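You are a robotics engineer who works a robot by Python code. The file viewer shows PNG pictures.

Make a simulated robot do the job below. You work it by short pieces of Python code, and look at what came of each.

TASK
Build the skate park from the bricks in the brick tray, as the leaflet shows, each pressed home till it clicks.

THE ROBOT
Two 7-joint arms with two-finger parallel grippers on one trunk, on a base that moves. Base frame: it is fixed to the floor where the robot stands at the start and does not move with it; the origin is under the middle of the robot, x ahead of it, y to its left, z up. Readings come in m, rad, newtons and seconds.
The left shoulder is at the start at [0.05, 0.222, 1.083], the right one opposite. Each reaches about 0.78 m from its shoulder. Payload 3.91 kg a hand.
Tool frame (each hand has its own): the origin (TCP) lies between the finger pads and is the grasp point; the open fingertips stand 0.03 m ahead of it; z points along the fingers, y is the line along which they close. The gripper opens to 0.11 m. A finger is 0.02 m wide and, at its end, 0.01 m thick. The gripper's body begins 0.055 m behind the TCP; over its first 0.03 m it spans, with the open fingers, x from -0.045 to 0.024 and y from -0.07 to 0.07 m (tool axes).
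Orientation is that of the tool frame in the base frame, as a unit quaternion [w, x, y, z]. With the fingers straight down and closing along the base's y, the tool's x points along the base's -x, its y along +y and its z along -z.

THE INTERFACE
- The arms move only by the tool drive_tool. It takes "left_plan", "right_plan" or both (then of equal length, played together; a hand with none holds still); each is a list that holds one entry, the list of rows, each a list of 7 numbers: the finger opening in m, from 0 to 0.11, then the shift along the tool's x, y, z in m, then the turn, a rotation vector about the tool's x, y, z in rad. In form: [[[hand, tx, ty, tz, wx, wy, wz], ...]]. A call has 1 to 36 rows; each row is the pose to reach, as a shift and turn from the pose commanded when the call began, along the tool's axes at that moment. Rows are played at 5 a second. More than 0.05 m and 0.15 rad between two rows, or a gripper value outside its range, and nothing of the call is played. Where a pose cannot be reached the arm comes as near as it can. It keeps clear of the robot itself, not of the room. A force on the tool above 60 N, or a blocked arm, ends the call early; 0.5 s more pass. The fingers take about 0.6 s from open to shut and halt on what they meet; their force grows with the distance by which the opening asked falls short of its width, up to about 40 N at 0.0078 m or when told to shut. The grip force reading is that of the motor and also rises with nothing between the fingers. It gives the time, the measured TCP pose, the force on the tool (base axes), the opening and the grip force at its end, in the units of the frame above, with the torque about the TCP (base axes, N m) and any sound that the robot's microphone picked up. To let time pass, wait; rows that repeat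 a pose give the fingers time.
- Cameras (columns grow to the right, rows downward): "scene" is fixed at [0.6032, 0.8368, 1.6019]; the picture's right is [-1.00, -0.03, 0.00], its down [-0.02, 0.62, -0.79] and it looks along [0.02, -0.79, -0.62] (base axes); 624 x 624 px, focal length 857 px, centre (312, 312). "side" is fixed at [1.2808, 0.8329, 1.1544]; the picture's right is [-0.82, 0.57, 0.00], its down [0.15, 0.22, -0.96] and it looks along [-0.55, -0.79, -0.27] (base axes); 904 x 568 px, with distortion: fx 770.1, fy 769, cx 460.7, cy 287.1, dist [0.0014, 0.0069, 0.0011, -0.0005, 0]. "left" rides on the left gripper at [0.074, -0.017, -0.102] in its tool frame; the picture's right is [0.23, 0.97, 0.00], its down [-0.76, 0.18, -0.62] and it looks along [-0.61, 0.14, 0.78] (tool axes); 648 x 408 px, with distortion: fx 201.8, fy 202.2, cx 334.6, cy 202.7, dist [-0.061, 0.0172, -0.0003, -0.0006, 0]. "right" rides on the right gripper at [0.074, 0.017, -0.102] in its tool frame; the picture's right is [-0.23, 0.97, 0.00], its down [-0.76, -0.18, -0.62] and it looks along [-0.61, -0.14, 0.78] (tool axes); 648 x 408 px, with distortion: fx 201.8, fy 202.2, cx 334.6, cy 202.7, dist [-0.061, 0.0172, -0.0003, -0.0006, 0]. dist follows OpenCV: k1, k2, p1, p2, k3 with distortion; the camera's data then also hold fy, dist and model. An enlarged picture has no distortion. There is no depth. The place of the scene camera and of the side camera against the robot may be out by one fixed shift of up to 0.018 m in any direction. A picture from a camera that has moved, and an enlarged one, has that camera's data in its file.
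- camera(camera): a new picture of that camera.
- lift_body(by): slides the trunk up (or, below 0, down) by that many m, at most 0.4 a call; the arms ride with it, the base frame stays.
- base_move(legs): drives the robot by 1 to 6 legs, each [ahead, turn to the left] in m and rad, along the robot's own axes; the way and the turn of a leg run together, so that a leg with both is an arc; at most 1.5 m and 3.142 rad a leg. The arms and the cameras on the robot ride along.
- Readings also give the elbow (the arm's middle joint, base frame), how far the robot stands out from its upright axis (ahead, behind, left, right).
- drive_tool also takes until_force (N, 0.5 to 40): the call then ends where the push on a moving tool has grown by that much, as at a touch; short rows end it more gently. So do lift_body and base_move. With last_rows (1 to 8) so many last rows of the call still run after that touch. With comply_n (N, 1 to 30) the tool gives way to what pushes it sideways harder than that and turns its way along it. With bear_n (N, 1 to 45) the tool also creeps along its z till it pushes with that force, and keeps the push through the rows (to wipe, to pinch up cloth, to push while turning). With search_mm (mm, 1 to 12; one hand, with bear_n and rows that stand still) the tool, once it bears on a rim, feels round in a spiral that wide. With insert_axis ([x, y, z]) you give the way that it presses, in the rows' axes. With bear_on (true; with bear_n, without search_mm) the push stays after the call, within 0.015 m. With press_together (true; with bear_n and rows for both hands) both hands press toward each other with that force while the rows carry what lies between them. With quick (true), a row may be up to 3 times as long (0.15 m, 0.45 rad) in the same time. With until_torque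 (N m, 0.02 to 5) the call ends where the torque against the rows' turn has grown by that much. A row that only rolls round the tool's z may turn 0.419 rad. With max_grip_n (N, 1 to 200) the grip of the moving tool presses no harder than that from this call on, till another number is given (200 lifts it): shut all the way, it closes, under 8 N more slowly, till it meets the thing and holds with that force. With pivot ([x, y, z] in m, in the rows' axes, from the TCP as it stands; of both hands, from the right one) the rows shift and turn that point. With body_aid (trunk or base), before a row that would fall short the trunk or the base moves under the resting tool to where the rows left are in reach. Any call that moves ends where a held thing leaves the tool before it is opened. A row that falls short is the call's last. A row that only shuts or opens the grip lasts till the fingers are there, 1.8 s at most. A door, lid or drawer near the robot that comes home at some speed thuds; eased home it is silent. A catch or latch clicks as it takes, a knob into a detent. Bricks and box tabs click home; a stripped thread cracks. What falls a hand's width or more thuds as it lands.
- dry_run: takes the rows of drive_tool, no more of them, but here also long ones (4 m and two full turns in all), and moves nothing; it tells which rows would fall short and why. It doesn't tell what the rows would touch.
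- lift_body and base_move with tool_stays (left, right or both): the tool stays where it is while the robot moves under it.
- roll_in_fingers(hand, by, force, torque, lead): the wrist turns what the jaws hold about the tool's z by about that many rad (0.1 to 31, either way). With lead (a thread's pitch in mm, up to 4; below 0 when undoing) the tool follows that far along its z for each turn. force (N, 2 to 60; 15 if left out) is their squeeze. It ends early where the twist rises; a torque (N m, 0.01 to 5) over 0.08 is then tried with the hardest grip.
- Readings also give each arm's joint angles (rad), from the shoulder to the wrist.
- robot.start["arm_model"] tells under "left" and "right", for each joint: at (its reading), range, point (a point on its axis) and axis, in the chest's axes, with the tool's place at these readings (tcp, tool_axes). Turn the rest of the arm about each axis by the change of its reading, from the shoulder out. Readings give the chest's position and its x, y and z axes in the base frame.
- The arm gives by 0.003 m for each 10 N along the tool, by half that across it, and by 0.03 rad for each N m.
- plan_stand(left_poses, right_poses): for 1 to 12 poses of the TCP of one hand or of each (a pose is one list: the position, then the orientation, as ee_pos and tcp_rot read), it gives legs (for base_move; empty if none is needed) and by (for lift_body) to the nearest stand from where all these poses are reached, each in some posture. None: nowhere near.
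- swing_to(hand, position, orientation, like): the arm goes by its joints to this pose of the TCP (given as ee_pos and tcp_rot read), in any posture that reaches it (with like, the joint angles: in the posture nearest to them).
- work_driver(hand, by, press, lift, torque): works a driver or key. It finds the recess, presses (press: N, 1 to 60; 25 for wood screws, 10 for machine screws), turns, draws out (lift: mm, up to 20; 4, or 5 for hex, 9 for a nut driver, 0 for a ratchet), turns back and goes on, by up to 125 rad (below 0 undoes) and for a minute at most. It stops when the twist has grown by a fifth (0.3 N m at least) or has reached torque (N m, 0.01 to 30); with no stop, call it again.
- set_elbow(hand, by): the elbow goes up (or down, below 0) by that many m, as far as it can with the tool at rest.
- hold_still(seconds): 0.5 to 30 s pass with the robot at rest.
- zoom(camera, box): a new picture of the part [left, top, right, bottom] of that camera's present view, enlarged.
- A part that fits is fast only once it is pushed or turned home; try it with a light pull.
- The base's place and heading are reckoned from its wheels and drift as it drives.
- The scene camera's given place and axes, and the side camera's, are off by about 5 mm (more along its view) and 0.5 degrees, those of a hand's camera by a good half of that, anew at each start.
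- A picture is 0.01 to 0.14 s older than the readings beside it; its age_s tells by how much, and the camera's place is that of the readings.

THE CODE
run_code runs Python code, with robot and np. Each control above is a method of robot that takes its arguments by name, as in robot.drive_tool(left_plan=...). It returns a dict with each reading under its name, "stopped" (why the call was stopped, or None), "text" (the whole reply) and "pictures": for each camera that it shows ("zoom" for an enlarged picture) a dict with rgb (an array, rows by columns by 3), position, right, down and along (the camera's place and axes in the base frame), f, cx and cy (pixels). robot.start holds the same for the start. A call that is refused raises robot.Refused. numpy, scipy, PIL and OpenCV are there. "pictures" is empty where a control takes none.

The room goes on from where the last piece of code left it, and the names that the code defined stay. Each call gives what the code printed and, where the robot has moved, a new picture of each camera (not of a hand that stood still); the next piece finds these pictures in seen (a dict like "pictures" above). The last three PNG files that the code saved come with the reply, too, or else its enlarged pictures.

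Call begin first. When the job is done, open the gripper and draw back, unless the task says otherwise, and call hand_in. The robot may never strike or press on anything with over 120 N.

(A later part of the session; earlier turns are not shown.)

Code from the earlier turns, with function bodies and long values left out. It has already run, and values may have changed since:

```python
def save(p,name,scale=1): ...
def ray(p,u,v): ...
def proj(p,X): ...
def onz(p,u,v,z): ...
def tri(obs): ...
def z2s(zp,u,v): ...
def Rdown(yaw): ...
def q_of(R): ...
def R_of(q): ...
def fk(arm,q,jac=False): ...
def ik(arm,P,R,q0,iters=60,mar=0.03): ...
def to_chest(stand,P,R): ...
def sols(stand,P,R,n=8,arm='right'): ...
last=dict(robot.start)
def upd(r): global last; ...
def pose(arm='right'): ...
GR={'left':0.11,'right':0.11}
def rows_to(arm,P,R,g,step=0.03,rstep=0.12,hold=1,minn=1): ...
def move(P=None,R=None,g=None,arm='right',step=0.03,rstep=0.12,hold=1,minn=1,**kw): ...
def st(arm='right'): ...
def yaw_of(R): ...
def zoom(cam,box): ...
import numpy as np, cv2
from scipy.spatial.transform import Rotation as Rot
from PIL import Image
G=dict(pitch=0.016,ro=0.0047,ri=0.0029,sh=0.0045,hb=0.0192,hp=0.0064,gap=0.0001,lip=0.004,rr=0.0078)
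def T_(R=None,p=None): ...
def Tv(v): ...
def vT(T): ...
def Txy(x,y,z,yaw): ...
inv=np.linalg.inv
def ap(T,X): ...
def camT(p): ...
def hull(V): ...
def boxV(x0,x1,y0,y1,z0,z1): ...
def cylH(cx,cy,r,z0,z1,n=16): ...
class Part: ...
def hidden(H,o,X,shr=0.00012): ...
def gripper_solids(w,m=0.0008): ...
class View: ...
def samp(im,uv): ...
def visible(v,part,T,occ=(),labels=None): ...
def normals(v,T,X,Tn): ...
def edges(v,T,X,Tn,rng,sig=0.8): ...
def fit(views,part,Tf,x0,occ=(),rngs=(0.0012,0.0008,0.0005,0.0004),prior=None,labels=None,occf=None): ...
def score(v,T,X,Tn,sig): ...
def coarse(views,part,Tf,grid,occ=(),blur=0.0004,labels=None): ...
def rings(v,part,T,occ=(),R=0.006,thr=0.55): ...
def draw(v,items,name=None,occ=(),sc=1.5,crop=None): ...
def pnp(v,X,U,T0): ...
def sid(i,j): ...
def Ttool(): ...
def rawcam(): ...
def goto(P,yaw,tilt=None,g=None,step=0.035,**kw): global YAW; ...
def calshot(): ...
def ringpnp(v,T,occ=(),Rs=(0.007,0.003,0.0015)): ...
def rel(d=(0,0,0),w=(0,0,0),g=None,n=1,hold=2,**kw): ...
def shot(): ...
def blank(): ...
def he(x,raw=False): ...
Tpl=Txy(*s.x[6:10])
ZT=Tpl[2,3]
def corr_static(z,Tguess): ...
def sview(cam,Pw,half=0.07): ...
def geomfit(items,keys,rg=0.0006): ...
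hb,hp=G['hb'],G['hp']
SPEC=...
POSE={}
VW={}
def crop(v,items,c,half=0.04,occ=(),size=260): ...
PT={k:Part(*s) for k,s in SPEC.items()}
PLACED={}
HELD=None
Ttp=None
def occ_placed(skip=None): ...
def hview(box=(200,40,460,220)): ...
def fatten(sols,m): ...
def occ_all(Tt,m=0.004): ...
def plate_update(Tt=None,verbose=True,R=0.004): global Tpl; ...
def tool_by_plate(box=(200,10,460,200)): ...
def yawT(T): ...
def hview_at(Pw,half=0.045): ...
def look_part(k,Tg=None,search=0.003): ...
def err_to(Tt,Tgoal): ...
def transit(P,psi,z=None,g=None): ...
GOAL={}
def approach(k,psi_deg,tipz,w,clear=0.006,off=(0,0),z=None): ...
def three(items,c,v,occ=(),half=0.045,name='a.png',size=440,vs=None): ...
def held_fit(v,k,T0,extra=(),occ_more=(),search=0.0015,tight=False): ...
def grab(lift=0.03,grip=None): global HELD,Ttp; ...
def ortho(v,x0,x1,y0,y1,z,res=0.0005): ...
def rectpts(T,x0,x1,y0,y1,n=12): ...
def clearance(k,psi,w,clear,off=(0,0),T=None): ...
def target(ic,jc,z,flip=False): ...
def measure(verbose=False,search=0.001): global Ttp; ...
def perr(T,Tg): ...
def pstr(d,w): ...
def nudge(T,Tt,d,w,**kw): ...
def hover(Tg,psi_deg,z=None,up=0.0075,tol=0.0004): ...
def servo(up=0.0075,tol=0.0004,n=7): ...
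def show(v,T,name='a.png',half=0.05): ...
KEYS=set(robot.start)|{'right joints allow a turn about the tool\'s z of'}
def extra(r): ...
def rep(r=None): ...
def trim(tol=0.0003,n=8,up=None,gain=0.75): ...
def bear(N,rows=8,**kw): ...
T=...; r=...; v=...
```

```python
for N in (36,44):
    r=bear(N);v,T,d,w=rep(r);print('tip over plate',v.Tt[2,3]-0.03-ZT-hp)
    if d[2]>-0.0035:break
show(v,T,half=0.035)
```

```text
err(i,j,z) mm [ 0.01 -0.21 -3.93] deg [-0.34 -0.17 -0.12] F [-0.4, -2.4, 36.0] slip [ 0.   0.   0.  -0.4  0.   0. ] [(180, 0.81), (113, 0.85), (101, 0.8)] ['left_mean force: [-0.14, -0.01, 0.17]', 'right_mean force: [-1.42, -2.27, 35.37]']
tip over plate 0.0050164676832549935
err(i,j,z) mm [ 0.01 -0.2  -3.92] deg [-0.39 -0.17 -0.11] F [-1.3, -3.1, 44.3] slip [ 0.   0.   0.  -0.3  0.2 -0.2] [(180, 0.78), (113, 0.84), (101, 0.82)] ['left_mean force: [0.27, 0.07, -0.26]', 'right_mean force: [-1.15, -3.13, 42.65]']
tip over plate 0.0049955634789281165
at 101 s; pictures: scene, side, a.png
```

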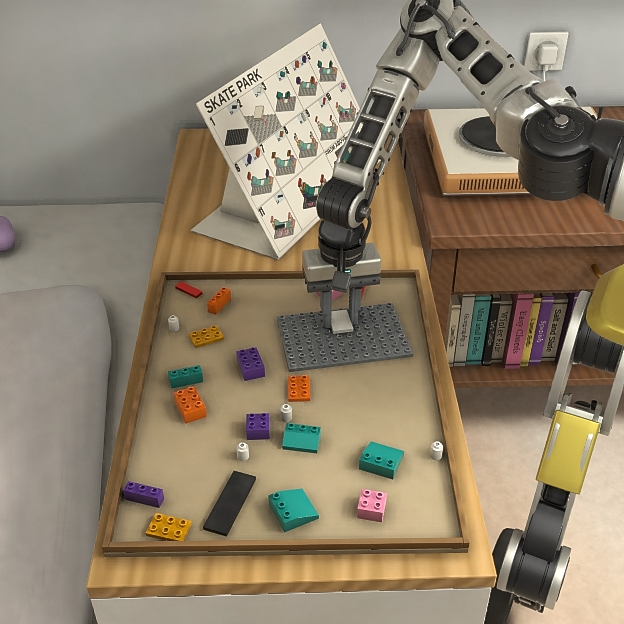

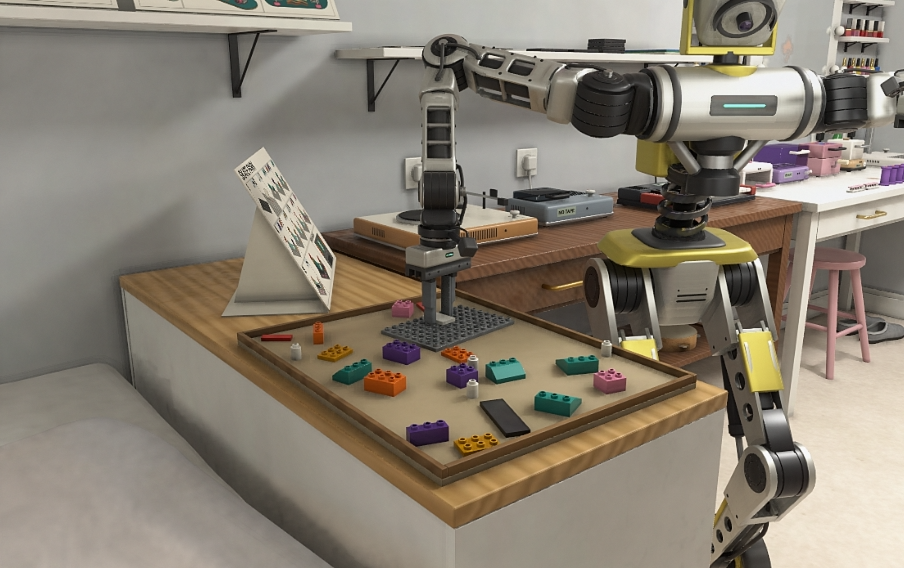

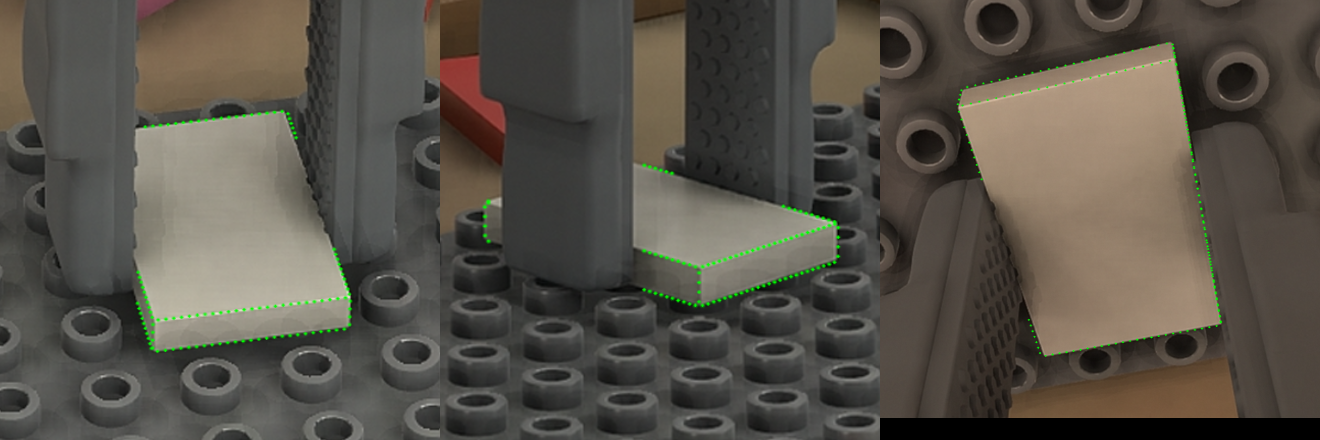

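```python
TIP=0.0305
def check(k,Tg=None,pic=None,Tt=None):
    """pose of a free part against its target, from the fixed cameras"""
    pt=PT[k];Tg=GOAL['Tg'] if Tg is None else Tg;plate_update();T0=Tpl@Tg;c=T0[:3,3]+[0,0,pt.h/2]
    vs=[sview('scene',c),sview('side',c,0.05)];occ=occ_placed(k)+[(Ttool(),gripper_solids(last['right_grip_width'],0.002))]
    g=np.arange(-0.0015,0.0016,0.0005);Tf=lambda x:T0@Tv(x)
    x,_=coarse(vs,pt,Tf,[[a,b,c_,0,0,0] for a in g for b in g for c_ in np.arange(-0.0005,0.0056,0.0005)],occ,blur=0.0003)
    x,q,_=fit(vs,pt,Tf,x,occ,rngs=(0.001,0.0006,0.0004),prior=lambda y:np.r_[y[3:5]*20,y[5]*(1000 if pt.kind=='round' else 20)])
    T=Tf(x);d,w=perr(T,Tg);print('check',k,pstr(d,w),q)
    if pic:Image.fromarray(np.hstack([crop(v,[(pt,T0)],c,0.05,occ,560) for v in vs])).save(pic)
    return T,d,w
def release(open_by=0.007,up=0.03):
    global HELD
    F=last['right_ft_force'][2]
    if F>6:r=bear(3,rows=6)
    r=rel(g=2*GOAL['hw']+open_by,hold=3);e=extra(r);HELD=None
    r=rel((0,0,up),n=4);print('released',[x for x in e+extra(r) if 'mean force' not in x])
release(up=0.02)
check('wtile',pic='a.png');
```

```text
released []
plate moved [1.64 0.44] 0.19 82 0.05
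check wtile err(i,j,z) mm [ 0.02 -0.21 -4.03] deg [ 0.04 -0.51  0.01] [(169, 0.95), (186, 0.92)]
at 106 s; pictures: scene, right, side, a.png
```

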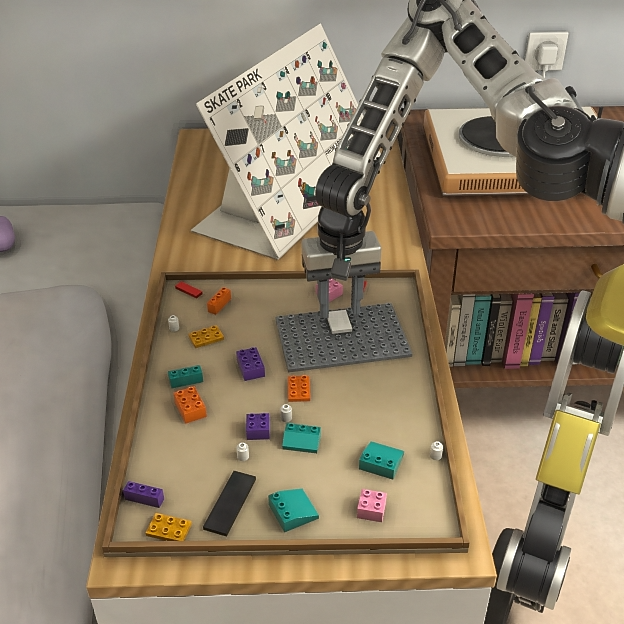

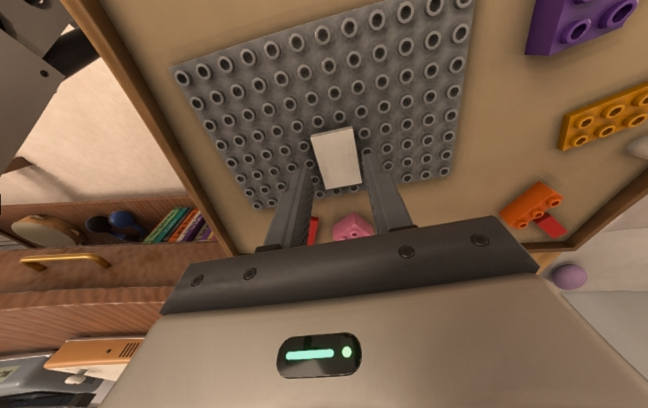

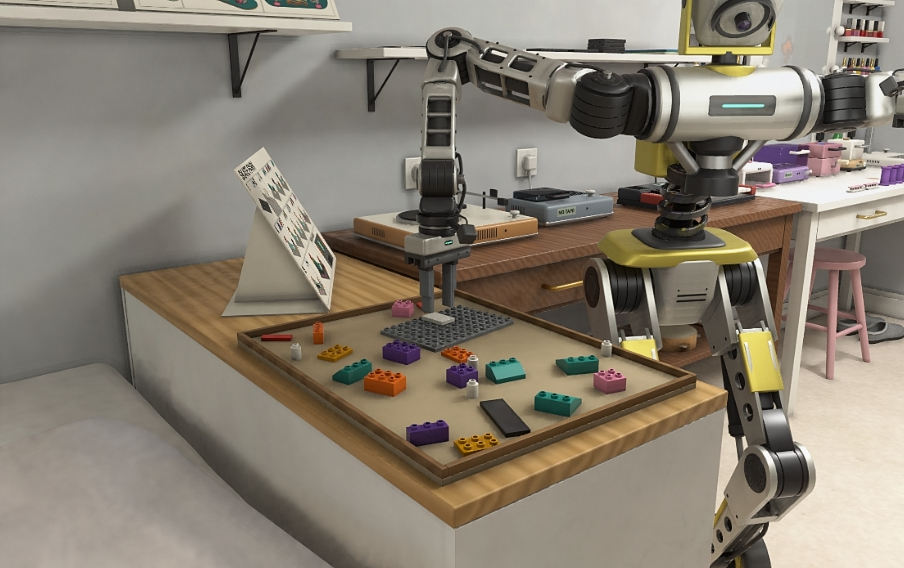

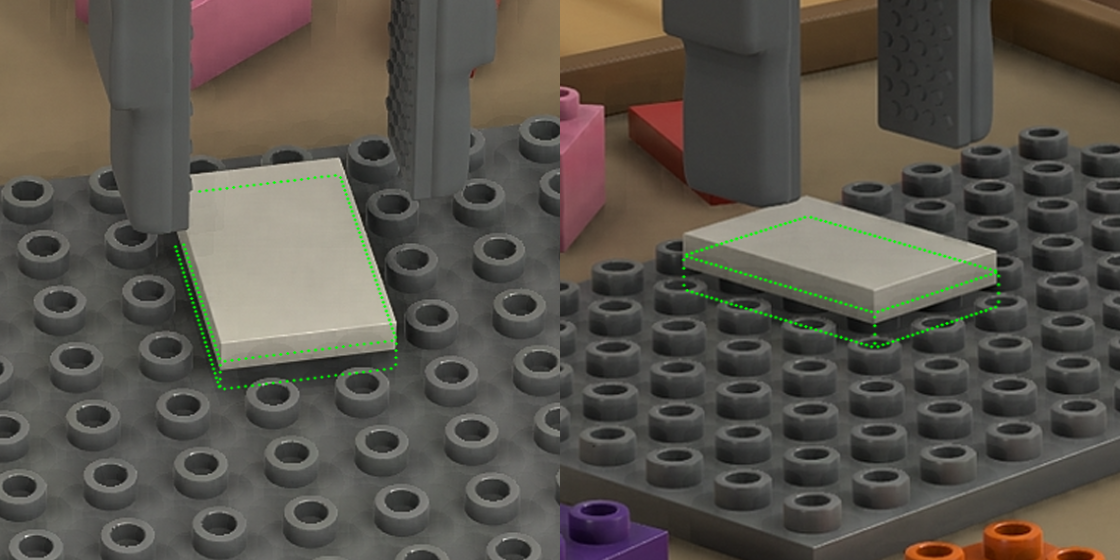

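```python
def snd(r): return [x for x in extra(r) if 'mean force' not in x]
def press_top(Pl,psi,g=0.004,Ns=(10,20,30,40),k=None,gap=0.004):
    """press with fingertips at plate-frame point Pl (top surface as it lies now)"""
    P=ap(Tpl,Pl)+[0,0,TIP]
    goto(P+[0,0,gap+0.006],psi,g=g,step=0.01,hold=3)
    for it in range(3):
        v=tool_by_plate();d,w=err_to(v.Tt,T_(Rdown(psi),P+[0,0,gap]))
        if np.abs(d).max()<0.0009:break
        rel(d,w,until_force=5)
    r=rel((0,0,-gap-0.002),n=5,until_force=3,hold=0)
    for N in Ns:
        r=bear(N);v=tool_by_plate();s=snd(r);print(N,'tip z in plate',np.round((ap(inv(Tpl),v.Tt[:3,3])-[0,0,TIP]-Pl)*1000,2),r['right_ft_force'],s)
        if any('click' in x for x in s):break
    r=bear(3,rows=5);print(snd(r));rel((0,0,0.03),n=4)
Tg=GOAL['Tg']
press_top(Tg[:3,3]+[0,0,hp+0.004],GOAL['ppsi'])
check('wtile',pic='a.png');
```

```text
STOP: stopped in row 5 (right hand): the force on the tool changed by as much as was asked; the commanded pose now lies on the row's line, as far along as the tool got
10 tip z in plate [ 0.09 -0.02 -0.78] [-0.7, -1.5, 11.9] []
20 tip z in plate [ 0.1  -0.07 -3.88] [-0.6, -1.8, 18.3] ['heard: click']
[]
check wtile err(i,j,z) mm [ 0.01 -0.17 -0.21] deg [-0.13 -0.11 -0.06] [(182, 0.9), (201, 0.75)]
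at 115 s; pictures: scene, right, side, a.png
```

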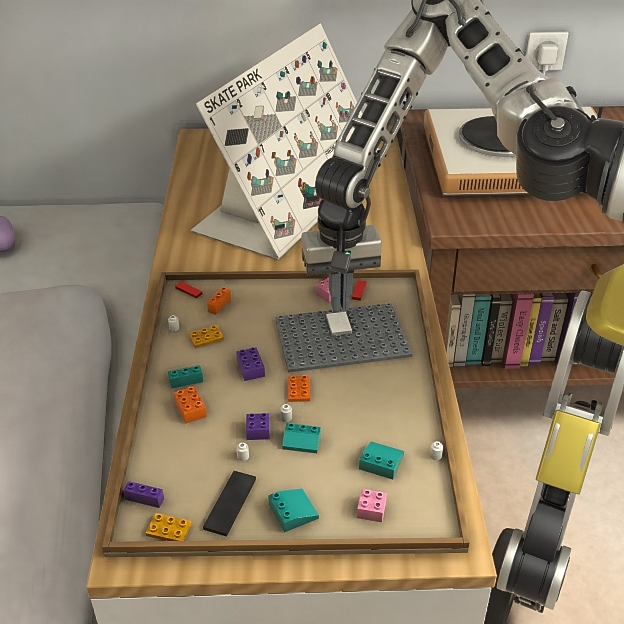

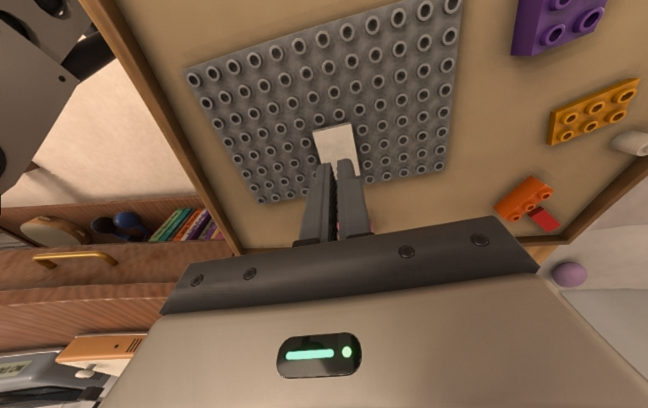

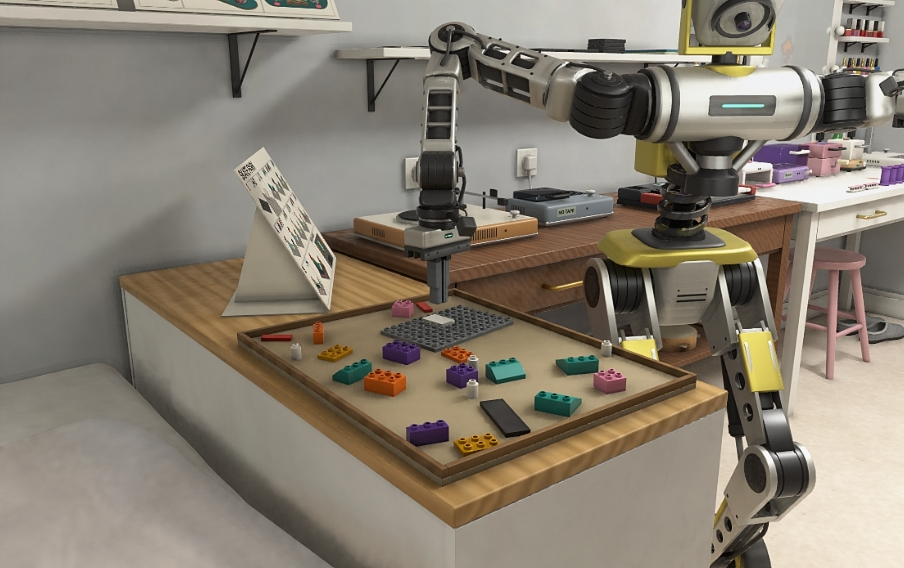

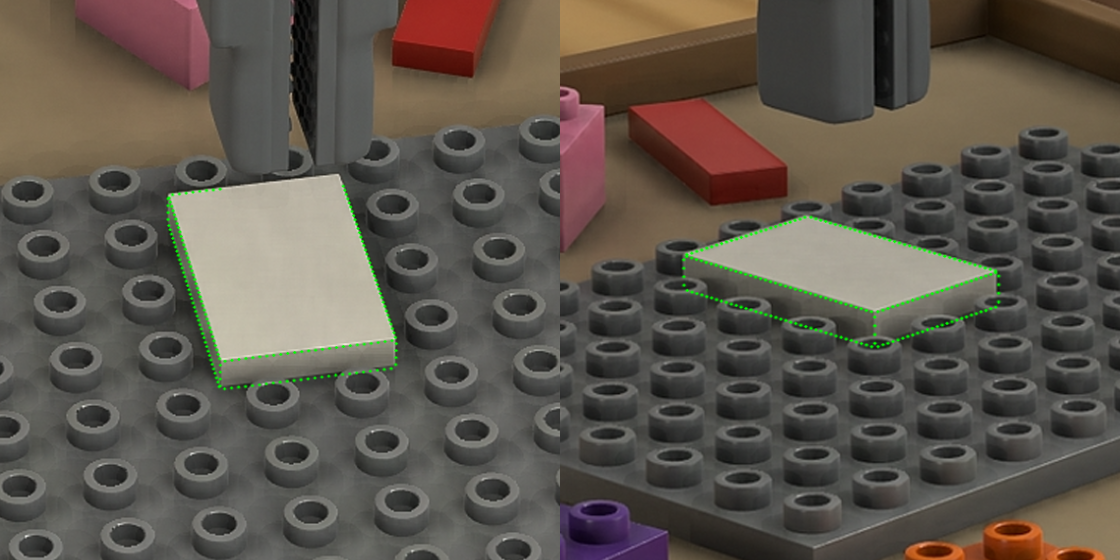

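```python
PLACED['wtile']=GOAL['Tg']
def ztr():
    top=max([0.024]+[T[2,3]+PT[k].h+0.0045 for k,T in PLACED.items()])
    return ZT+TIP+top+0.022
BIAS=np.array([0,0.00017,0.0002])
def perr(T,Tg):
    Tg=Tpl@Tg;d=Tg[:3,3]+Tpl[:3,:3]@BIAS-T[:3,3];w=Rot.from_matrix(Tg[:3,:3]@T[:3,:3].T).as_rotvec()
    return d,w
def servo(up=0.0075,tol=0.0005,n=9):
    for it in range(n):
        v,T=measure(verbose=it==0,search=0.001 if it==0 else 0.0005);d,w=perr(T,GOAL['Tg']);print(pstr(d,w),v.q if it==0 else '')
        d[2]+=up
        if np.abs(d).max()>0.013 or np.abs(w).max()>0.1:raise RuntimeError('big error')
        if np.linalg.norm(d[:2])<tol and abs(d[2])<0.001 and np.abs(w).max()<0.009:break
        g=1 if it==0 else 0.7
        if it<n-1:nudge(T,v.Tt,d*g,w*g,until_force=5)
    GOAL['last']=(v,T);return v,T
def pick(k,psi,tipz,w,clear=0.005,off=(0,0),grip=None):
    approach(k,psi,tipz+0.0005,w,clear,off,z=ztr());return grab(grip=grip)
v,T=pick('s3a',70,0.0065,0.048)
v,T=hover(target(3,5,0),12.5,z=ztr(),up=0.006,tol=0.0005);st();show(v,T)
```

```text
above: err mm [ 1.2 -0.9 -0.6] deg [0.16 0.06 0.18] [(377, 0.81)]
above: err mm [0.1 0.6 0.2] deg [ 0.16  0.11 -0.31] [(377, 0.82)]
down: err mm [ 0.3 -0.2 -1.5] deg [0.17 0.06 0.04] [(370, 0.73)]
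final: err mm [0.3 0.9 0.2] deg [-0.28  0.01  0.  ] [(368, 0.73)]
grip 0.0464 39.4 [0.8, 0.9, 0.9]
lifted 0.0464 40.4 []
in hand vs plan (mm, mrad) [ -0.7   0.6   0.3   7.2 -14.6  -2.2] [(328, 0.79)]
  hand-only diff [-0.4  0.2 -0.8  8.9  0.1 -4.9]
err(i,j,z) mm [ -0.89  -0.13 -13.82] deg [-0.08  0.56 -0.3 ] [(328, 0.57), (278, 0.75), (309, 0.65)]
plate moved [-0.34 -0.02] -0.04 75 0.05
err(i,j,z) mm [-0.36 -0.3  -6.13] deg [-0.32  0.03  0.15] 
right p [ 0.6429 -0.1979  0.7769] yaw 12.5 tilt [0.46 0.05] F [1.1, -0.3, -0.6] w 0.0464 40.0 q [1.052, 2.25, -1.908, 2.061, -1.627, 0.759, -2.421] el [0.5053, -0.3498, 1.1768]
at 131 s; pictures: scene, right, side, a.png
```

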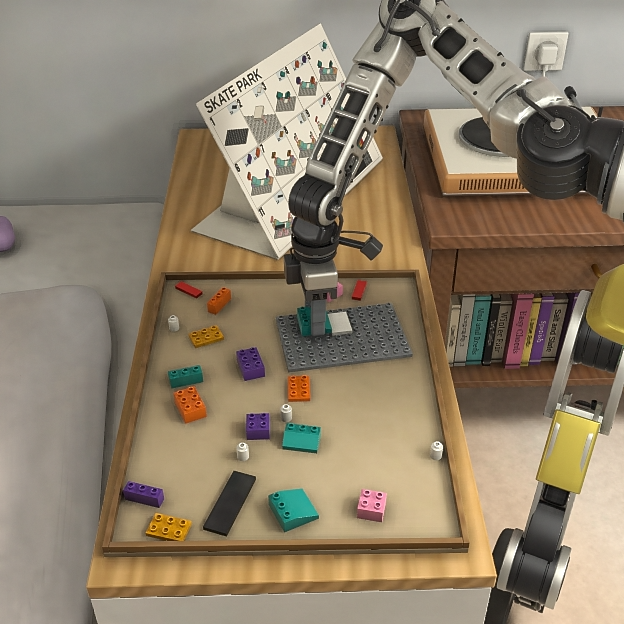

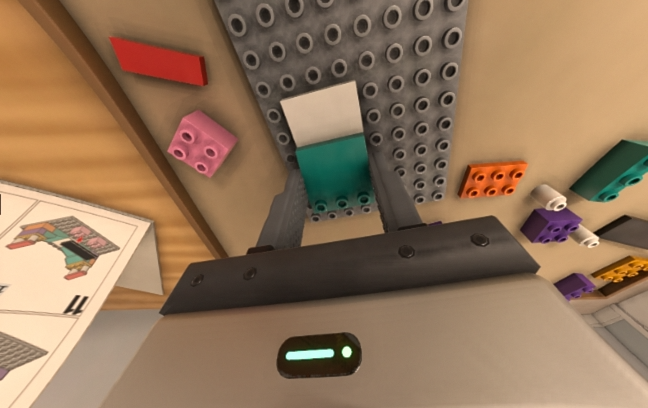

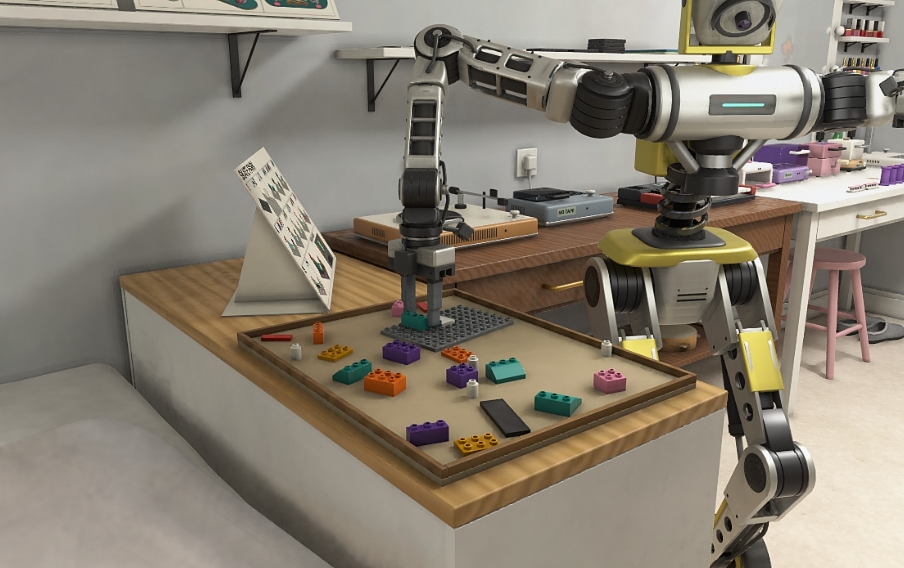

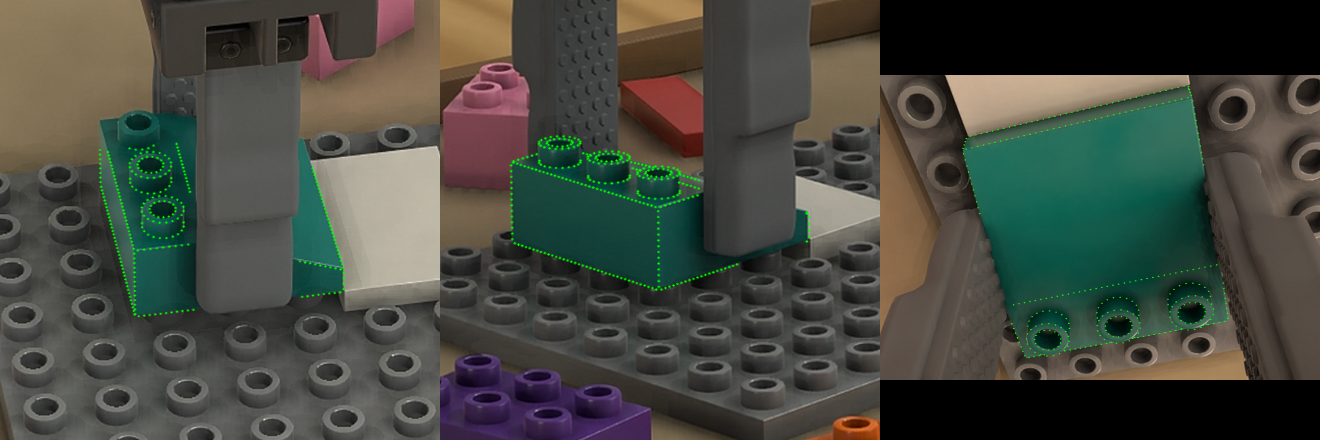

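```python
def seat(Ns=(6,14,22,30,38),lim=0.001):
    clicked=False
    for N in Ns:
        r=bear(N);s=snd(r);v,T=measure(search=0.001);d,w=perr(T,GOAL['Tg']);GOAL['last']=(v,T)
        print(N,'N:',pstr(d,w),'F',r['right_ft_force'],'slip',np.round(v.slip[:3]*1000,1),s)
        clicked|=any('click' in x for x in s)
        if clicked and d[2]>-0.0006:return True
        if np.linalg.norm(d[:2])>lim or np.abs(w).max()>0.04:print('off line');return False
    return False
def finish(k,open_by=0.007,up=0.03):
    release(open_by,up);T,d,w=check(k,pic='a.png')
    if np.abs(d).max()<0.0007:PLACED[k]=GOAL['Tg'];print('PLACED',k)
if seat():finish('s3a')
else:show(*GOAL['last'])
```

```text
plate moved [-0.17 -0.37] -0.11 75 0.05
6 N: err(i,j,z) mm [-0.03  0.09 -3.52] deg [-0.33 -0.02  0.06] F [-0.9, 0.2, 6.0] slip [ 0. -0. -0.] []
14 N: err(i,j,z) mm [ 0.01  0.09 -3.07] deg [-0.37 -0.19  0.07] F [-1.1, -0.3, 13.9] slip [-0.  0. -0.] []
22 N: err(i,j,z) mm [-0.18  0.06 -0.35] deg [-0.38  0.27  0.09] F [-0.9, -0.8, 17.5] slip [0.2 0.  0.1] ['heard: click']
released []
plate moved [ 0.25 -0.21] 0.01 76 0.05
check s3a err(i,j,z) mm [-0.08  0.33 -0.51] deg [-0.27  0.47  0.03] [(387, 0.74), (392, 0.67)]
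PLACED s3a
at 140 s; pictures: scene, right, side, a.png
```

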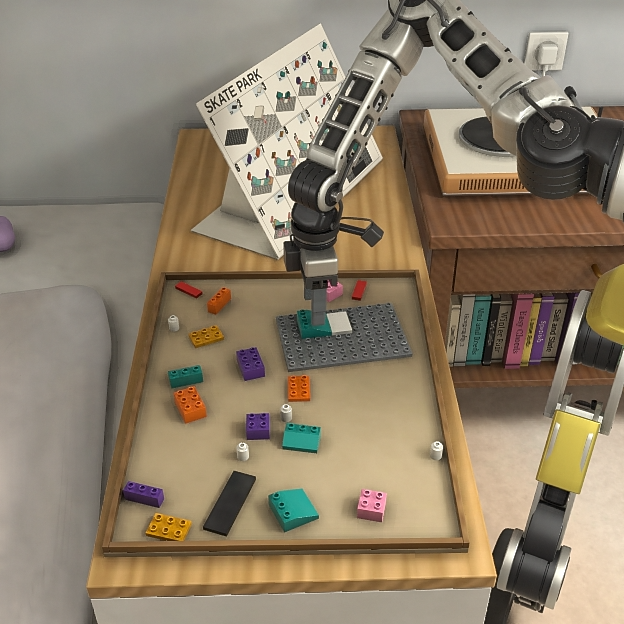

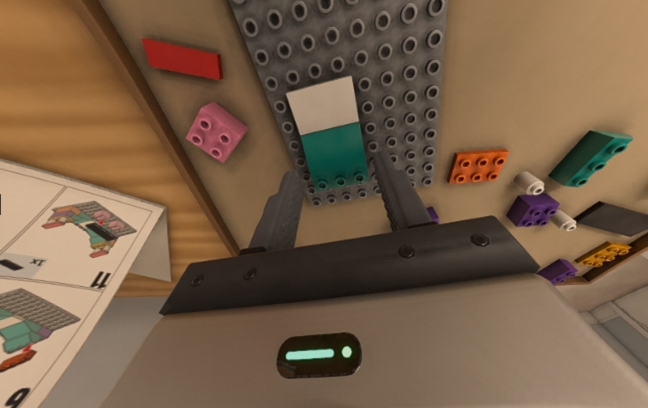

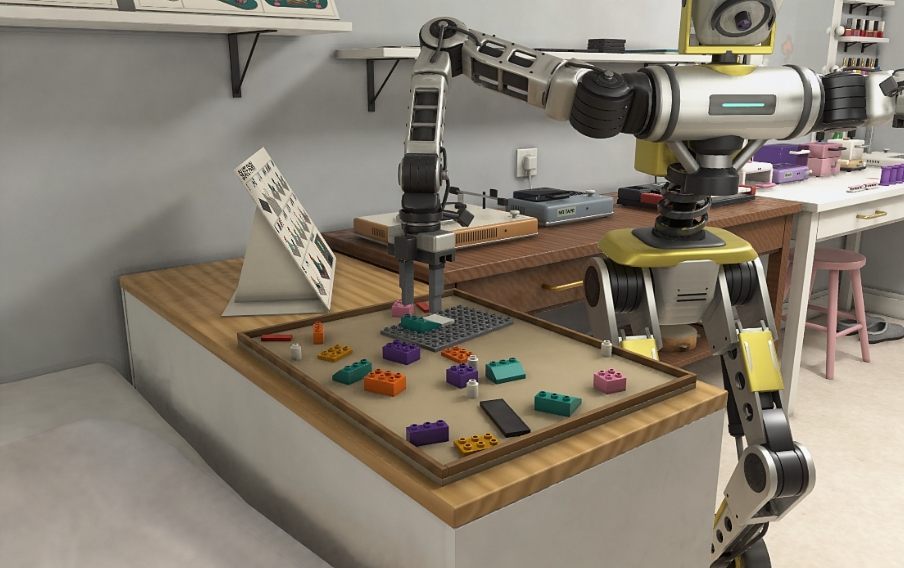

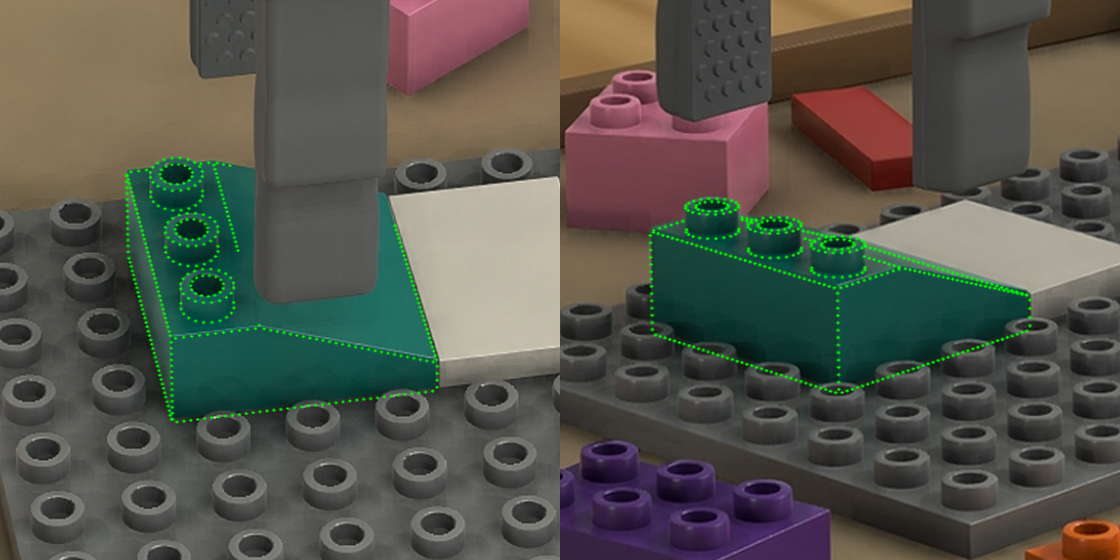

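```python
Tg=GOAL['Tg']
press_top(Tg[:3,3]+[-0.014,0,hb+0.0045],GOAL['ppsi'],g=0.012,Ns=(10,30))
check('s3a',pic='a.png');
for k in ['s3b','s2b','or23']:
    x,q,_=fit(VW[k],PT[k],lambda x:POSE[k]@Tv(x),np.zeros(6));print(k,np.round(x*1000,2),(POSE[k][2,3]+x[2]-ZT)*1000,q)
```

```text
STOP: stopped in row 5 (right hand): the force on the tool changed by as much as was asked; the commanded pose now lies on the row's line, as far along as the tool got
10 tip z in plate [0.55 0.39 0.01] [-0.5, -0.2, 9.8] []
30 tip z in plate [ 0.65  0.43 -0.14] [-2.3, -1.7, 27.7] []
[]
plate moved [0.84 0.08] -0.01 76 0.04
check s3a err(i,j,z) mm [-0.15  0.21 -0.35] deg [-0.19  0.89  0.07] [(406, 0.72), (396, 0.67)]
s3b [-1.000e-02 -2.900e-01  4.100e-01  3.500e-01 -1.356e+01 -7.030e+00] 0.6713288613544588 [(438, 0.58), (381, 0.66)]
s2b [ 2.600e-01 -2.000e-02 -8.000e-02 -4.610e+00 -3.325e+01  5.430e+00] 0.45258239610457274 [(377, 0.69), (363, 0.69)]
or23 [-0.    0.01 -0.02  0.86 -0.3  -0.11] 0.1482968162408449 [(497, 0.85), (472, 0.61)]
at 150 s; pictures: scene, right, side, a.png
```

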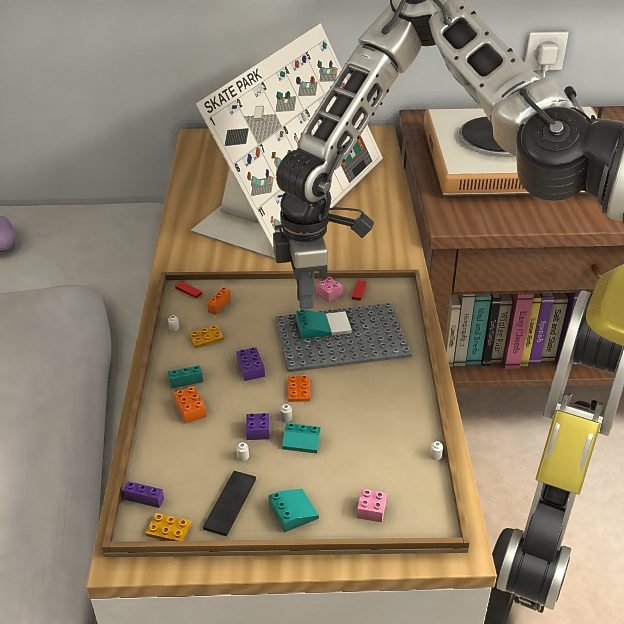

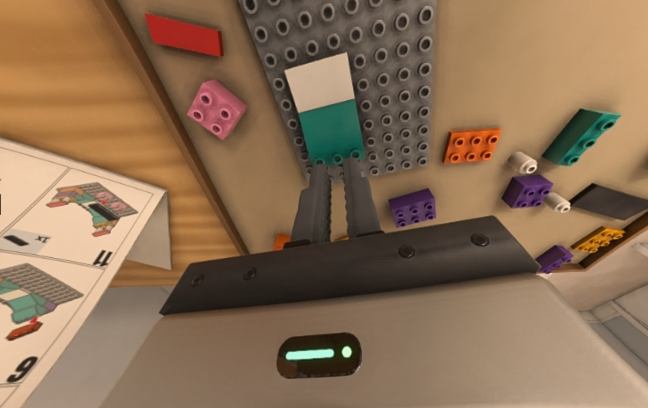

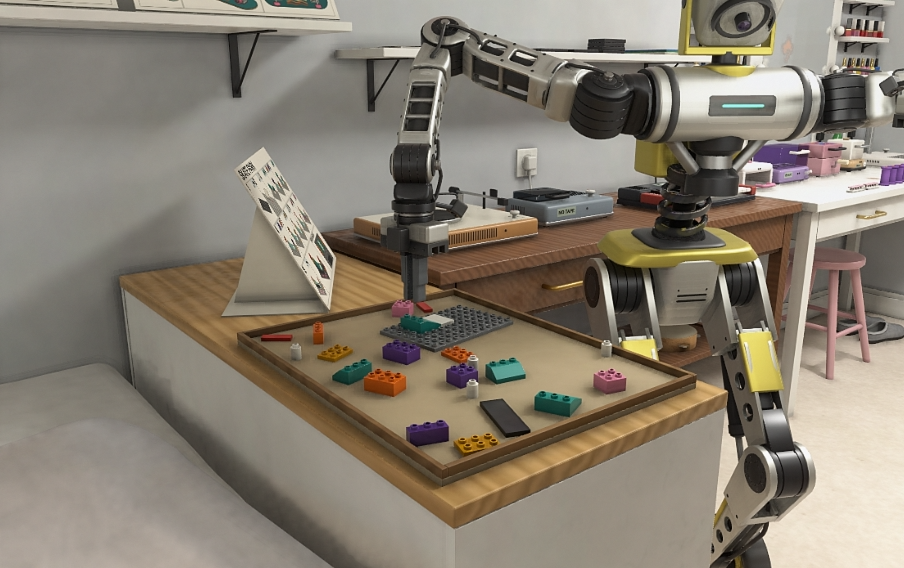

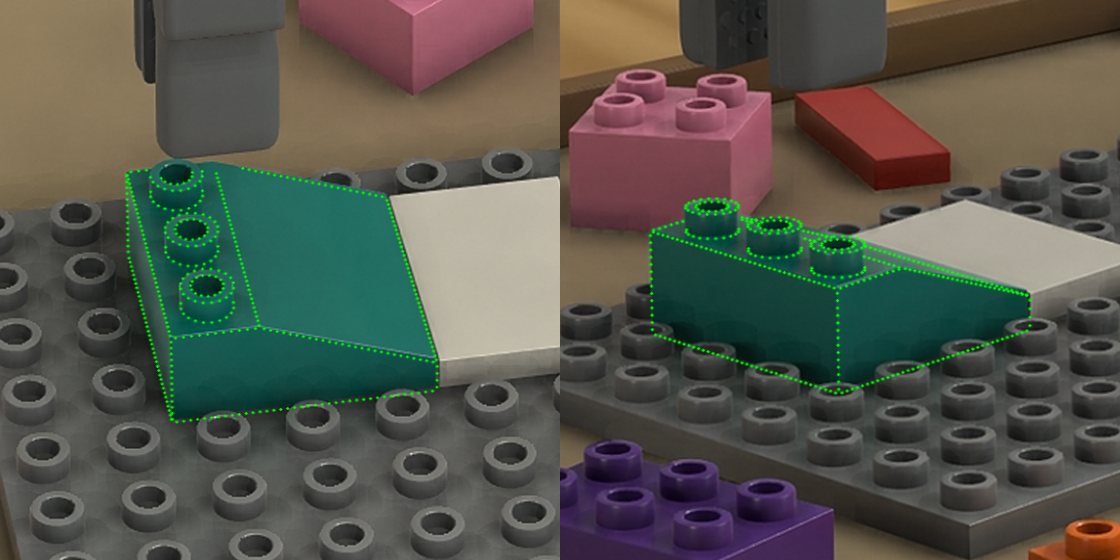

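```python
G['lip']=0.0071
PT={k:Part(*s) for k,s in SPEC.items()}
def hover(Tg,psi_deg,up=0.0058,tol=0.0005,away=(0,0),high=0.014):
    k=HELD;pt=PT[k];psi=np.radians(psi_deg)
    opts=[0] if pt.kind=='slope' else [0,np.pi/2,np.pi,-np.pi/2] if pt.nx==pt.ny else [0,np.pi]
    if pt.kind=='round':opts=np.radians(np.arange(0,360,0.5))
    def dy(a):return abs((yaw_of((Tpl@Tg@Txy(0,0,0,a)@inv(Ttp))[:3,:3])-psi+np.pi)%(2*np.pi)-np.pi)
    a=min(opts,key=dy);assert dy(a)<0.3;Tg=Tg@Txy(0,0,0,a);GOAL['Tg']=Tg
    Tt=Tpl@Tg@inv(Ttp);psi=psi+(yaw_of(Tt[:3,:3])-psi+np.pi)%(2*np.pi)-np.pi;GOAL['ppsi']=psi
    aw=Tpl[:3,:3]@[away[0],away[1],0]
    P=Tt[:3,3]+aw+[0,0,high];transit(P,psi,max(ztr(),P[2]))
    v,T=measure(verbose=True);d,w=perr(T,Tg);print('high',pstr(d,w),v.q)
    if np.abs(d+aw+[0,0,high]).max()>0.005 or np.abs(w).max()>0.08:raise RuntimeError('big error')
    if any(away):
        nudge(T,v.Tt,d+aw+[0,0,high],w)
        v,T=measure(search=0.0005);d,w=perr(T,Tg)
    r=nudge(T,v.Tt,d+aw+[0,0,up],w,until_force=4,n=3)
    if r['stopped']:raise RuntimeError('touched on the way down')
    return servo(up,tol)
def servo(up=0.0058,tol=0.0005,n=9):
    for it in range(n):
        v,T=measure(search=0.0005);d,w=perr(T,GOAL['Tg']);print(pstr(d,w))
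        d[2]+=up
        if np.abs(d).max()>0.006 or np.abs(w).max()>0.08:raise RuntimeError('big error')
        if np.linalg.norm(d[:2])<tol and abs(d[2])<0.001 and np.abs(w).max()<0.01:break
        if it<n-1:nudge(T,v.Tt,d*0.7,w*0.7,until_force=5)
    GOAL['last']=(v,T);return v,T
def put(k,Tg,psi,open_by=0.007,Ns=(6,14,24,32,40),**kw):
    v,T=hover(Tg,psi,**kw);d,w=perr(T,GOAL['Tg'])
    if np.linalg.norm(d[:2])<0.0008 and seat(Ns):finish(k,open_by)
    else:print('NOT SEATED');show(*GOAL['last'])
    st()
v,T=pick('s3b',29,0.0065,0.048)
put('s3b',target(8,5,0,True),-167.5,away=(0.001,0))
```

```text
above: err mm [-0.9  0.5 -0.9] deg [ 0.1  -0.41 -0.47] [(376, 0.86)]
above: err mm [ 0.8 -0.3  0.2] deg [-0.38  0.1   0.06] [(378, 0.86)]
down: err mm [-0.2 -0.1 -2.4] deg [ 0.12 -0.05  0.08] [(370, 0.85)]
final: err mm [-0.2  0.   0.6] deg [ 0.14 -0.01  0.08] [(369, 0.85)]
grip 0.0464 40.1 [-0.7, -1.2, 0.4]
lifted 0.0464 39.8 []
in hand vs plan (mm, mrad) [-0.1  0.5  0.3  8.9 10.2 -6. ] [(330, 0.72)]
  hand-only diff [-0.6  0.1 -1.   4.4  8.5 -2.2]
high err(i,j,z) mm [ -0.5    0.02 -13.64] deg [ 0.34 -0.49 -0.05] [(328, 0.53), (169, 0.74), (255, 0.79)]
err(i,j,z) mm [-1.55  0.4  -5.98] deg [-0.09  0.48 -0.09]
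err(i,j,z) mm [-0.53  0.07 -6.08] deg [-0.08  0.31 -0.06]
err(i,j,z) mm [-0.52  0.16 -6.03] deg [ 0.14 -0.18 -0.14]
err(i,j,z) mm [ 0.25 -0.06 -5.68] deg [ 0.34 -0.29  0.29]
plate moved [ 0.57 -0.39] -0.32 60 0.04
6 N: err(i,j,z) mm [ 0.12 -0.06 -3.21] deg [-0.   -0.41 -0.08] F [-0.1, 0.7, 6.2] slip [-0.1 -0.1 -0.1] []
14 N: err(i,j,z) mm [ 0.1  -0.02 -2.95] deg [ 0.01 -0.45  0.02] F [0.9, -0.8, 16.2] slip [-0.  0. -0.] []
24 N: err(i,j,z) mm [ 0.1  -0.01 -2.59] deg [-0.12 -0.58  0.  ] F [0.7, -0.7, 24.6] slip [ 0. -0. -0.] []
32 N: err(i,j,z) mm [ 0.19 -0.06  0.28] deg [-0.1  -1.04 -0.01] F [1.3, -3.0, 33.3] slip [ 0.1 -0.  -0.1] ['heard: click']
released []
plate moved [ 0.23 -0.14] 0.04 64 0.06
check s3b err(i,j,z) mm [ 0.75  0.79 -0.36] deg [-0.   -0.32 -0.32] [(197, 0.66), (341, 0.7)]
right p [ 0.5674 -0.2166  0.8018] yaw -167.7 tilt [-0.37  0.19] F [-0.5, 0.8, -0.1] w 0.0542 0.1 q [0.824, 2.409, -1.93, 2.321, -1.742, 0.565, 0.84] el [0.4758, -0.337, 1.2351]
at 182 s; pictures: scene, right, side, a.png
```

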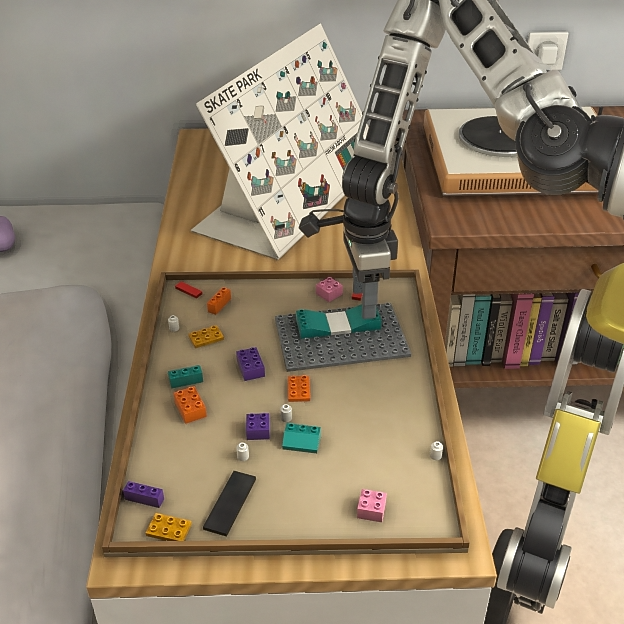

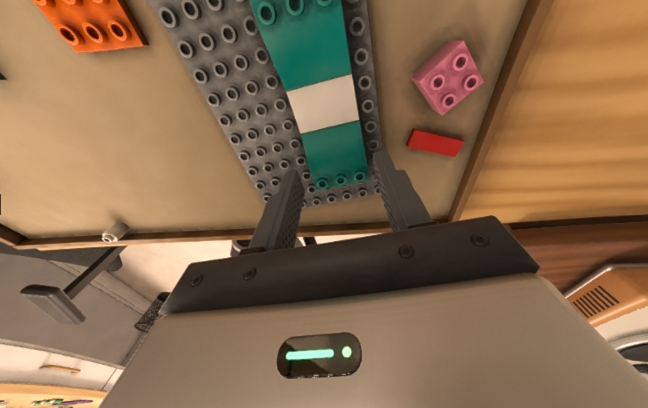

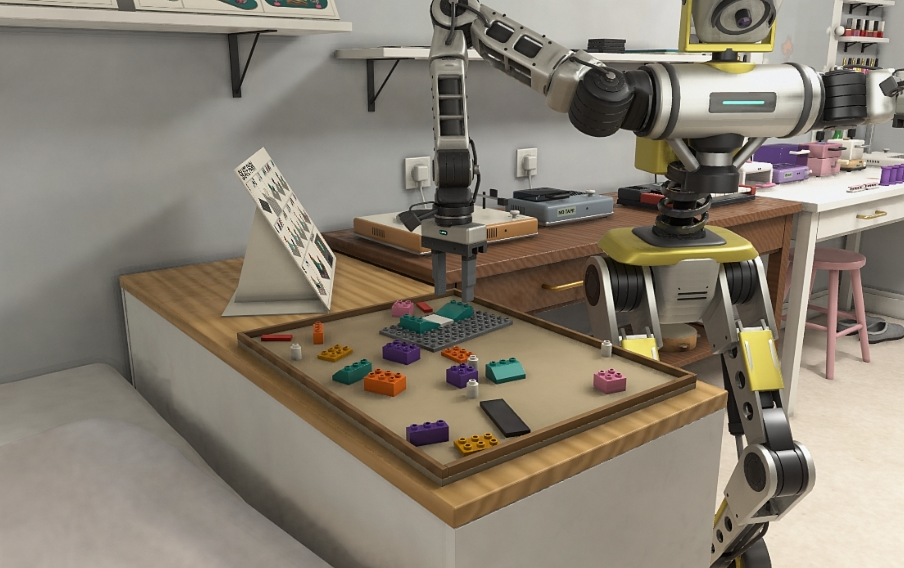

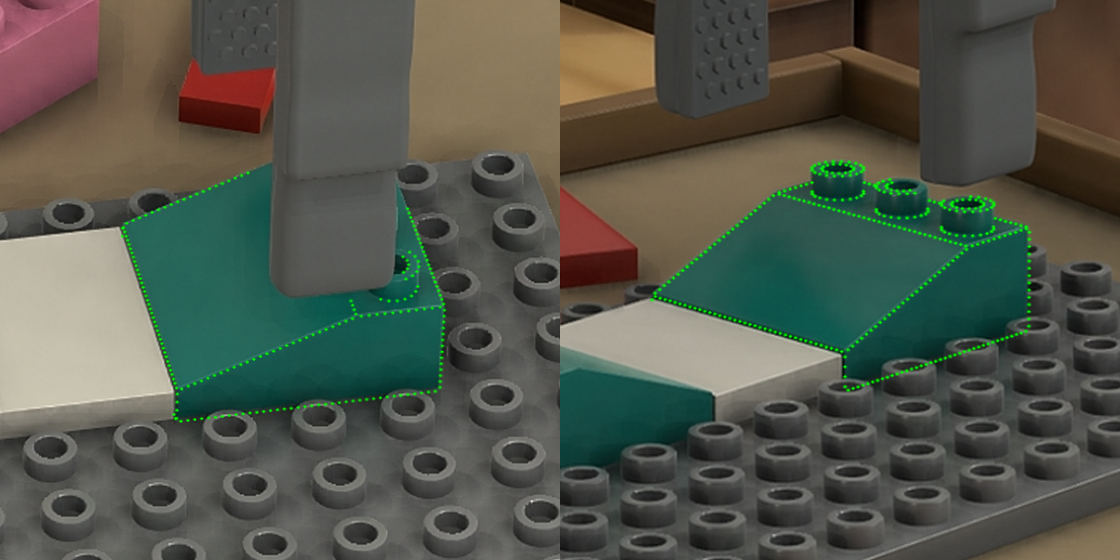

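```python
PLACED['s3b']=GOAL['Tg']
def finish(k,open_by=0.007,up=0.03):
    release(open_by,up);rel((0,0,0.025),hold=0);T,d,w=check(k,pic='a.png')
    if np.abs(d).max()<0.0009:PLACED[k]=GOAL['Tg'];print('PLACED',k)
v,T=pick('pur23',-160,0.0075,0.048)
put('pur23',target(0.5,5,0),12.5,away=(-0.002,0),high=0.027)
```

```text
above: err mm [ 0.   0.5 -0.3] deg [-0.11  0.37  0.01] [(472, 0.85)]
down: err mm [-0.  -0.2 -0.9] deg [-0.02 -0.06 -0.04] [(471, 0.84)]
final: err mm [-0.1 -0.2  0.4] deg [0.41 0.02 0.01] [(467, 0.85)]
grip 0.0462 40.0 [-0.2, -0.3, 0.3]
lifted 0.0462 40.1 []
in hand vs plan (mm, mrad) [-0.4  0.5  0.4  6.1  9.8 -0.4] [(434, 0.75)]
  hand-only diff [-0.5  0.2 -0.6  3.4  4.7 -1.3]
high err(i,j,z) mm [  0.12  -1.15 -28.17] deg [-0.36 -0.02  0.11] [(433, 0.66), (165, 0.86), (342, 0.73)]
err(i,j,z) mm [ 2.09  0.67 -6.29] deg [-0.01  0.02  0.19]
err(i,j,z) mm [ 0.54  1.15 -5.36] deg [0.03 0.08 0.17]
err(i,j,z) mm [ 0.38  0.18 -5.29] deg [0.11 0.09 0.16]
plate moved [0.46 0.11] -0.0 51 0.05
6 N: err(i,j,z) mm [-0.01  0.17 -3.1 ] deg [0.19 0.15 0.07] F [-0.6, -0.9, 8.1] slip [ 0. -0.  0.] []
14 N: err(i,j,z) mm [ 0.01  0.16 -2.48] deg [0.05 0.03 0.09] F [-1.9, -0.5, 15.2] slip [-0.  0. -0.] []
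24 N: err(i,j,z) mm [0.04 0.14 0.05] deg [ 0.06 -0.08  0.07] F [-1.0, -1.5, 22.8] slip [-0.  0. -0.] ['heard: click']
released []
plate moved [-0.63 -0.37] -0.03 54 0.06
check pur23 err(i,j,z) mm [ 0.07  0.24 -0.01] deg [-0.12 -0.02  0.13] [(414, 0.87), (473, 0.73)]
PLACED pur23
right p [ 0.6847 -0.1913  0.8256] yaw 12.1 tilt [0.19 0.37] F [-0.5, -0.1, -0.8] w 0.0545 0.1 q [1.005, 2.253, -1.702, 1.957, -1.419, 0.906, -2.566] el [0.5087, -0.3411, 1.1913]
at 210 s; pictures: scene, right, side, a.png
```

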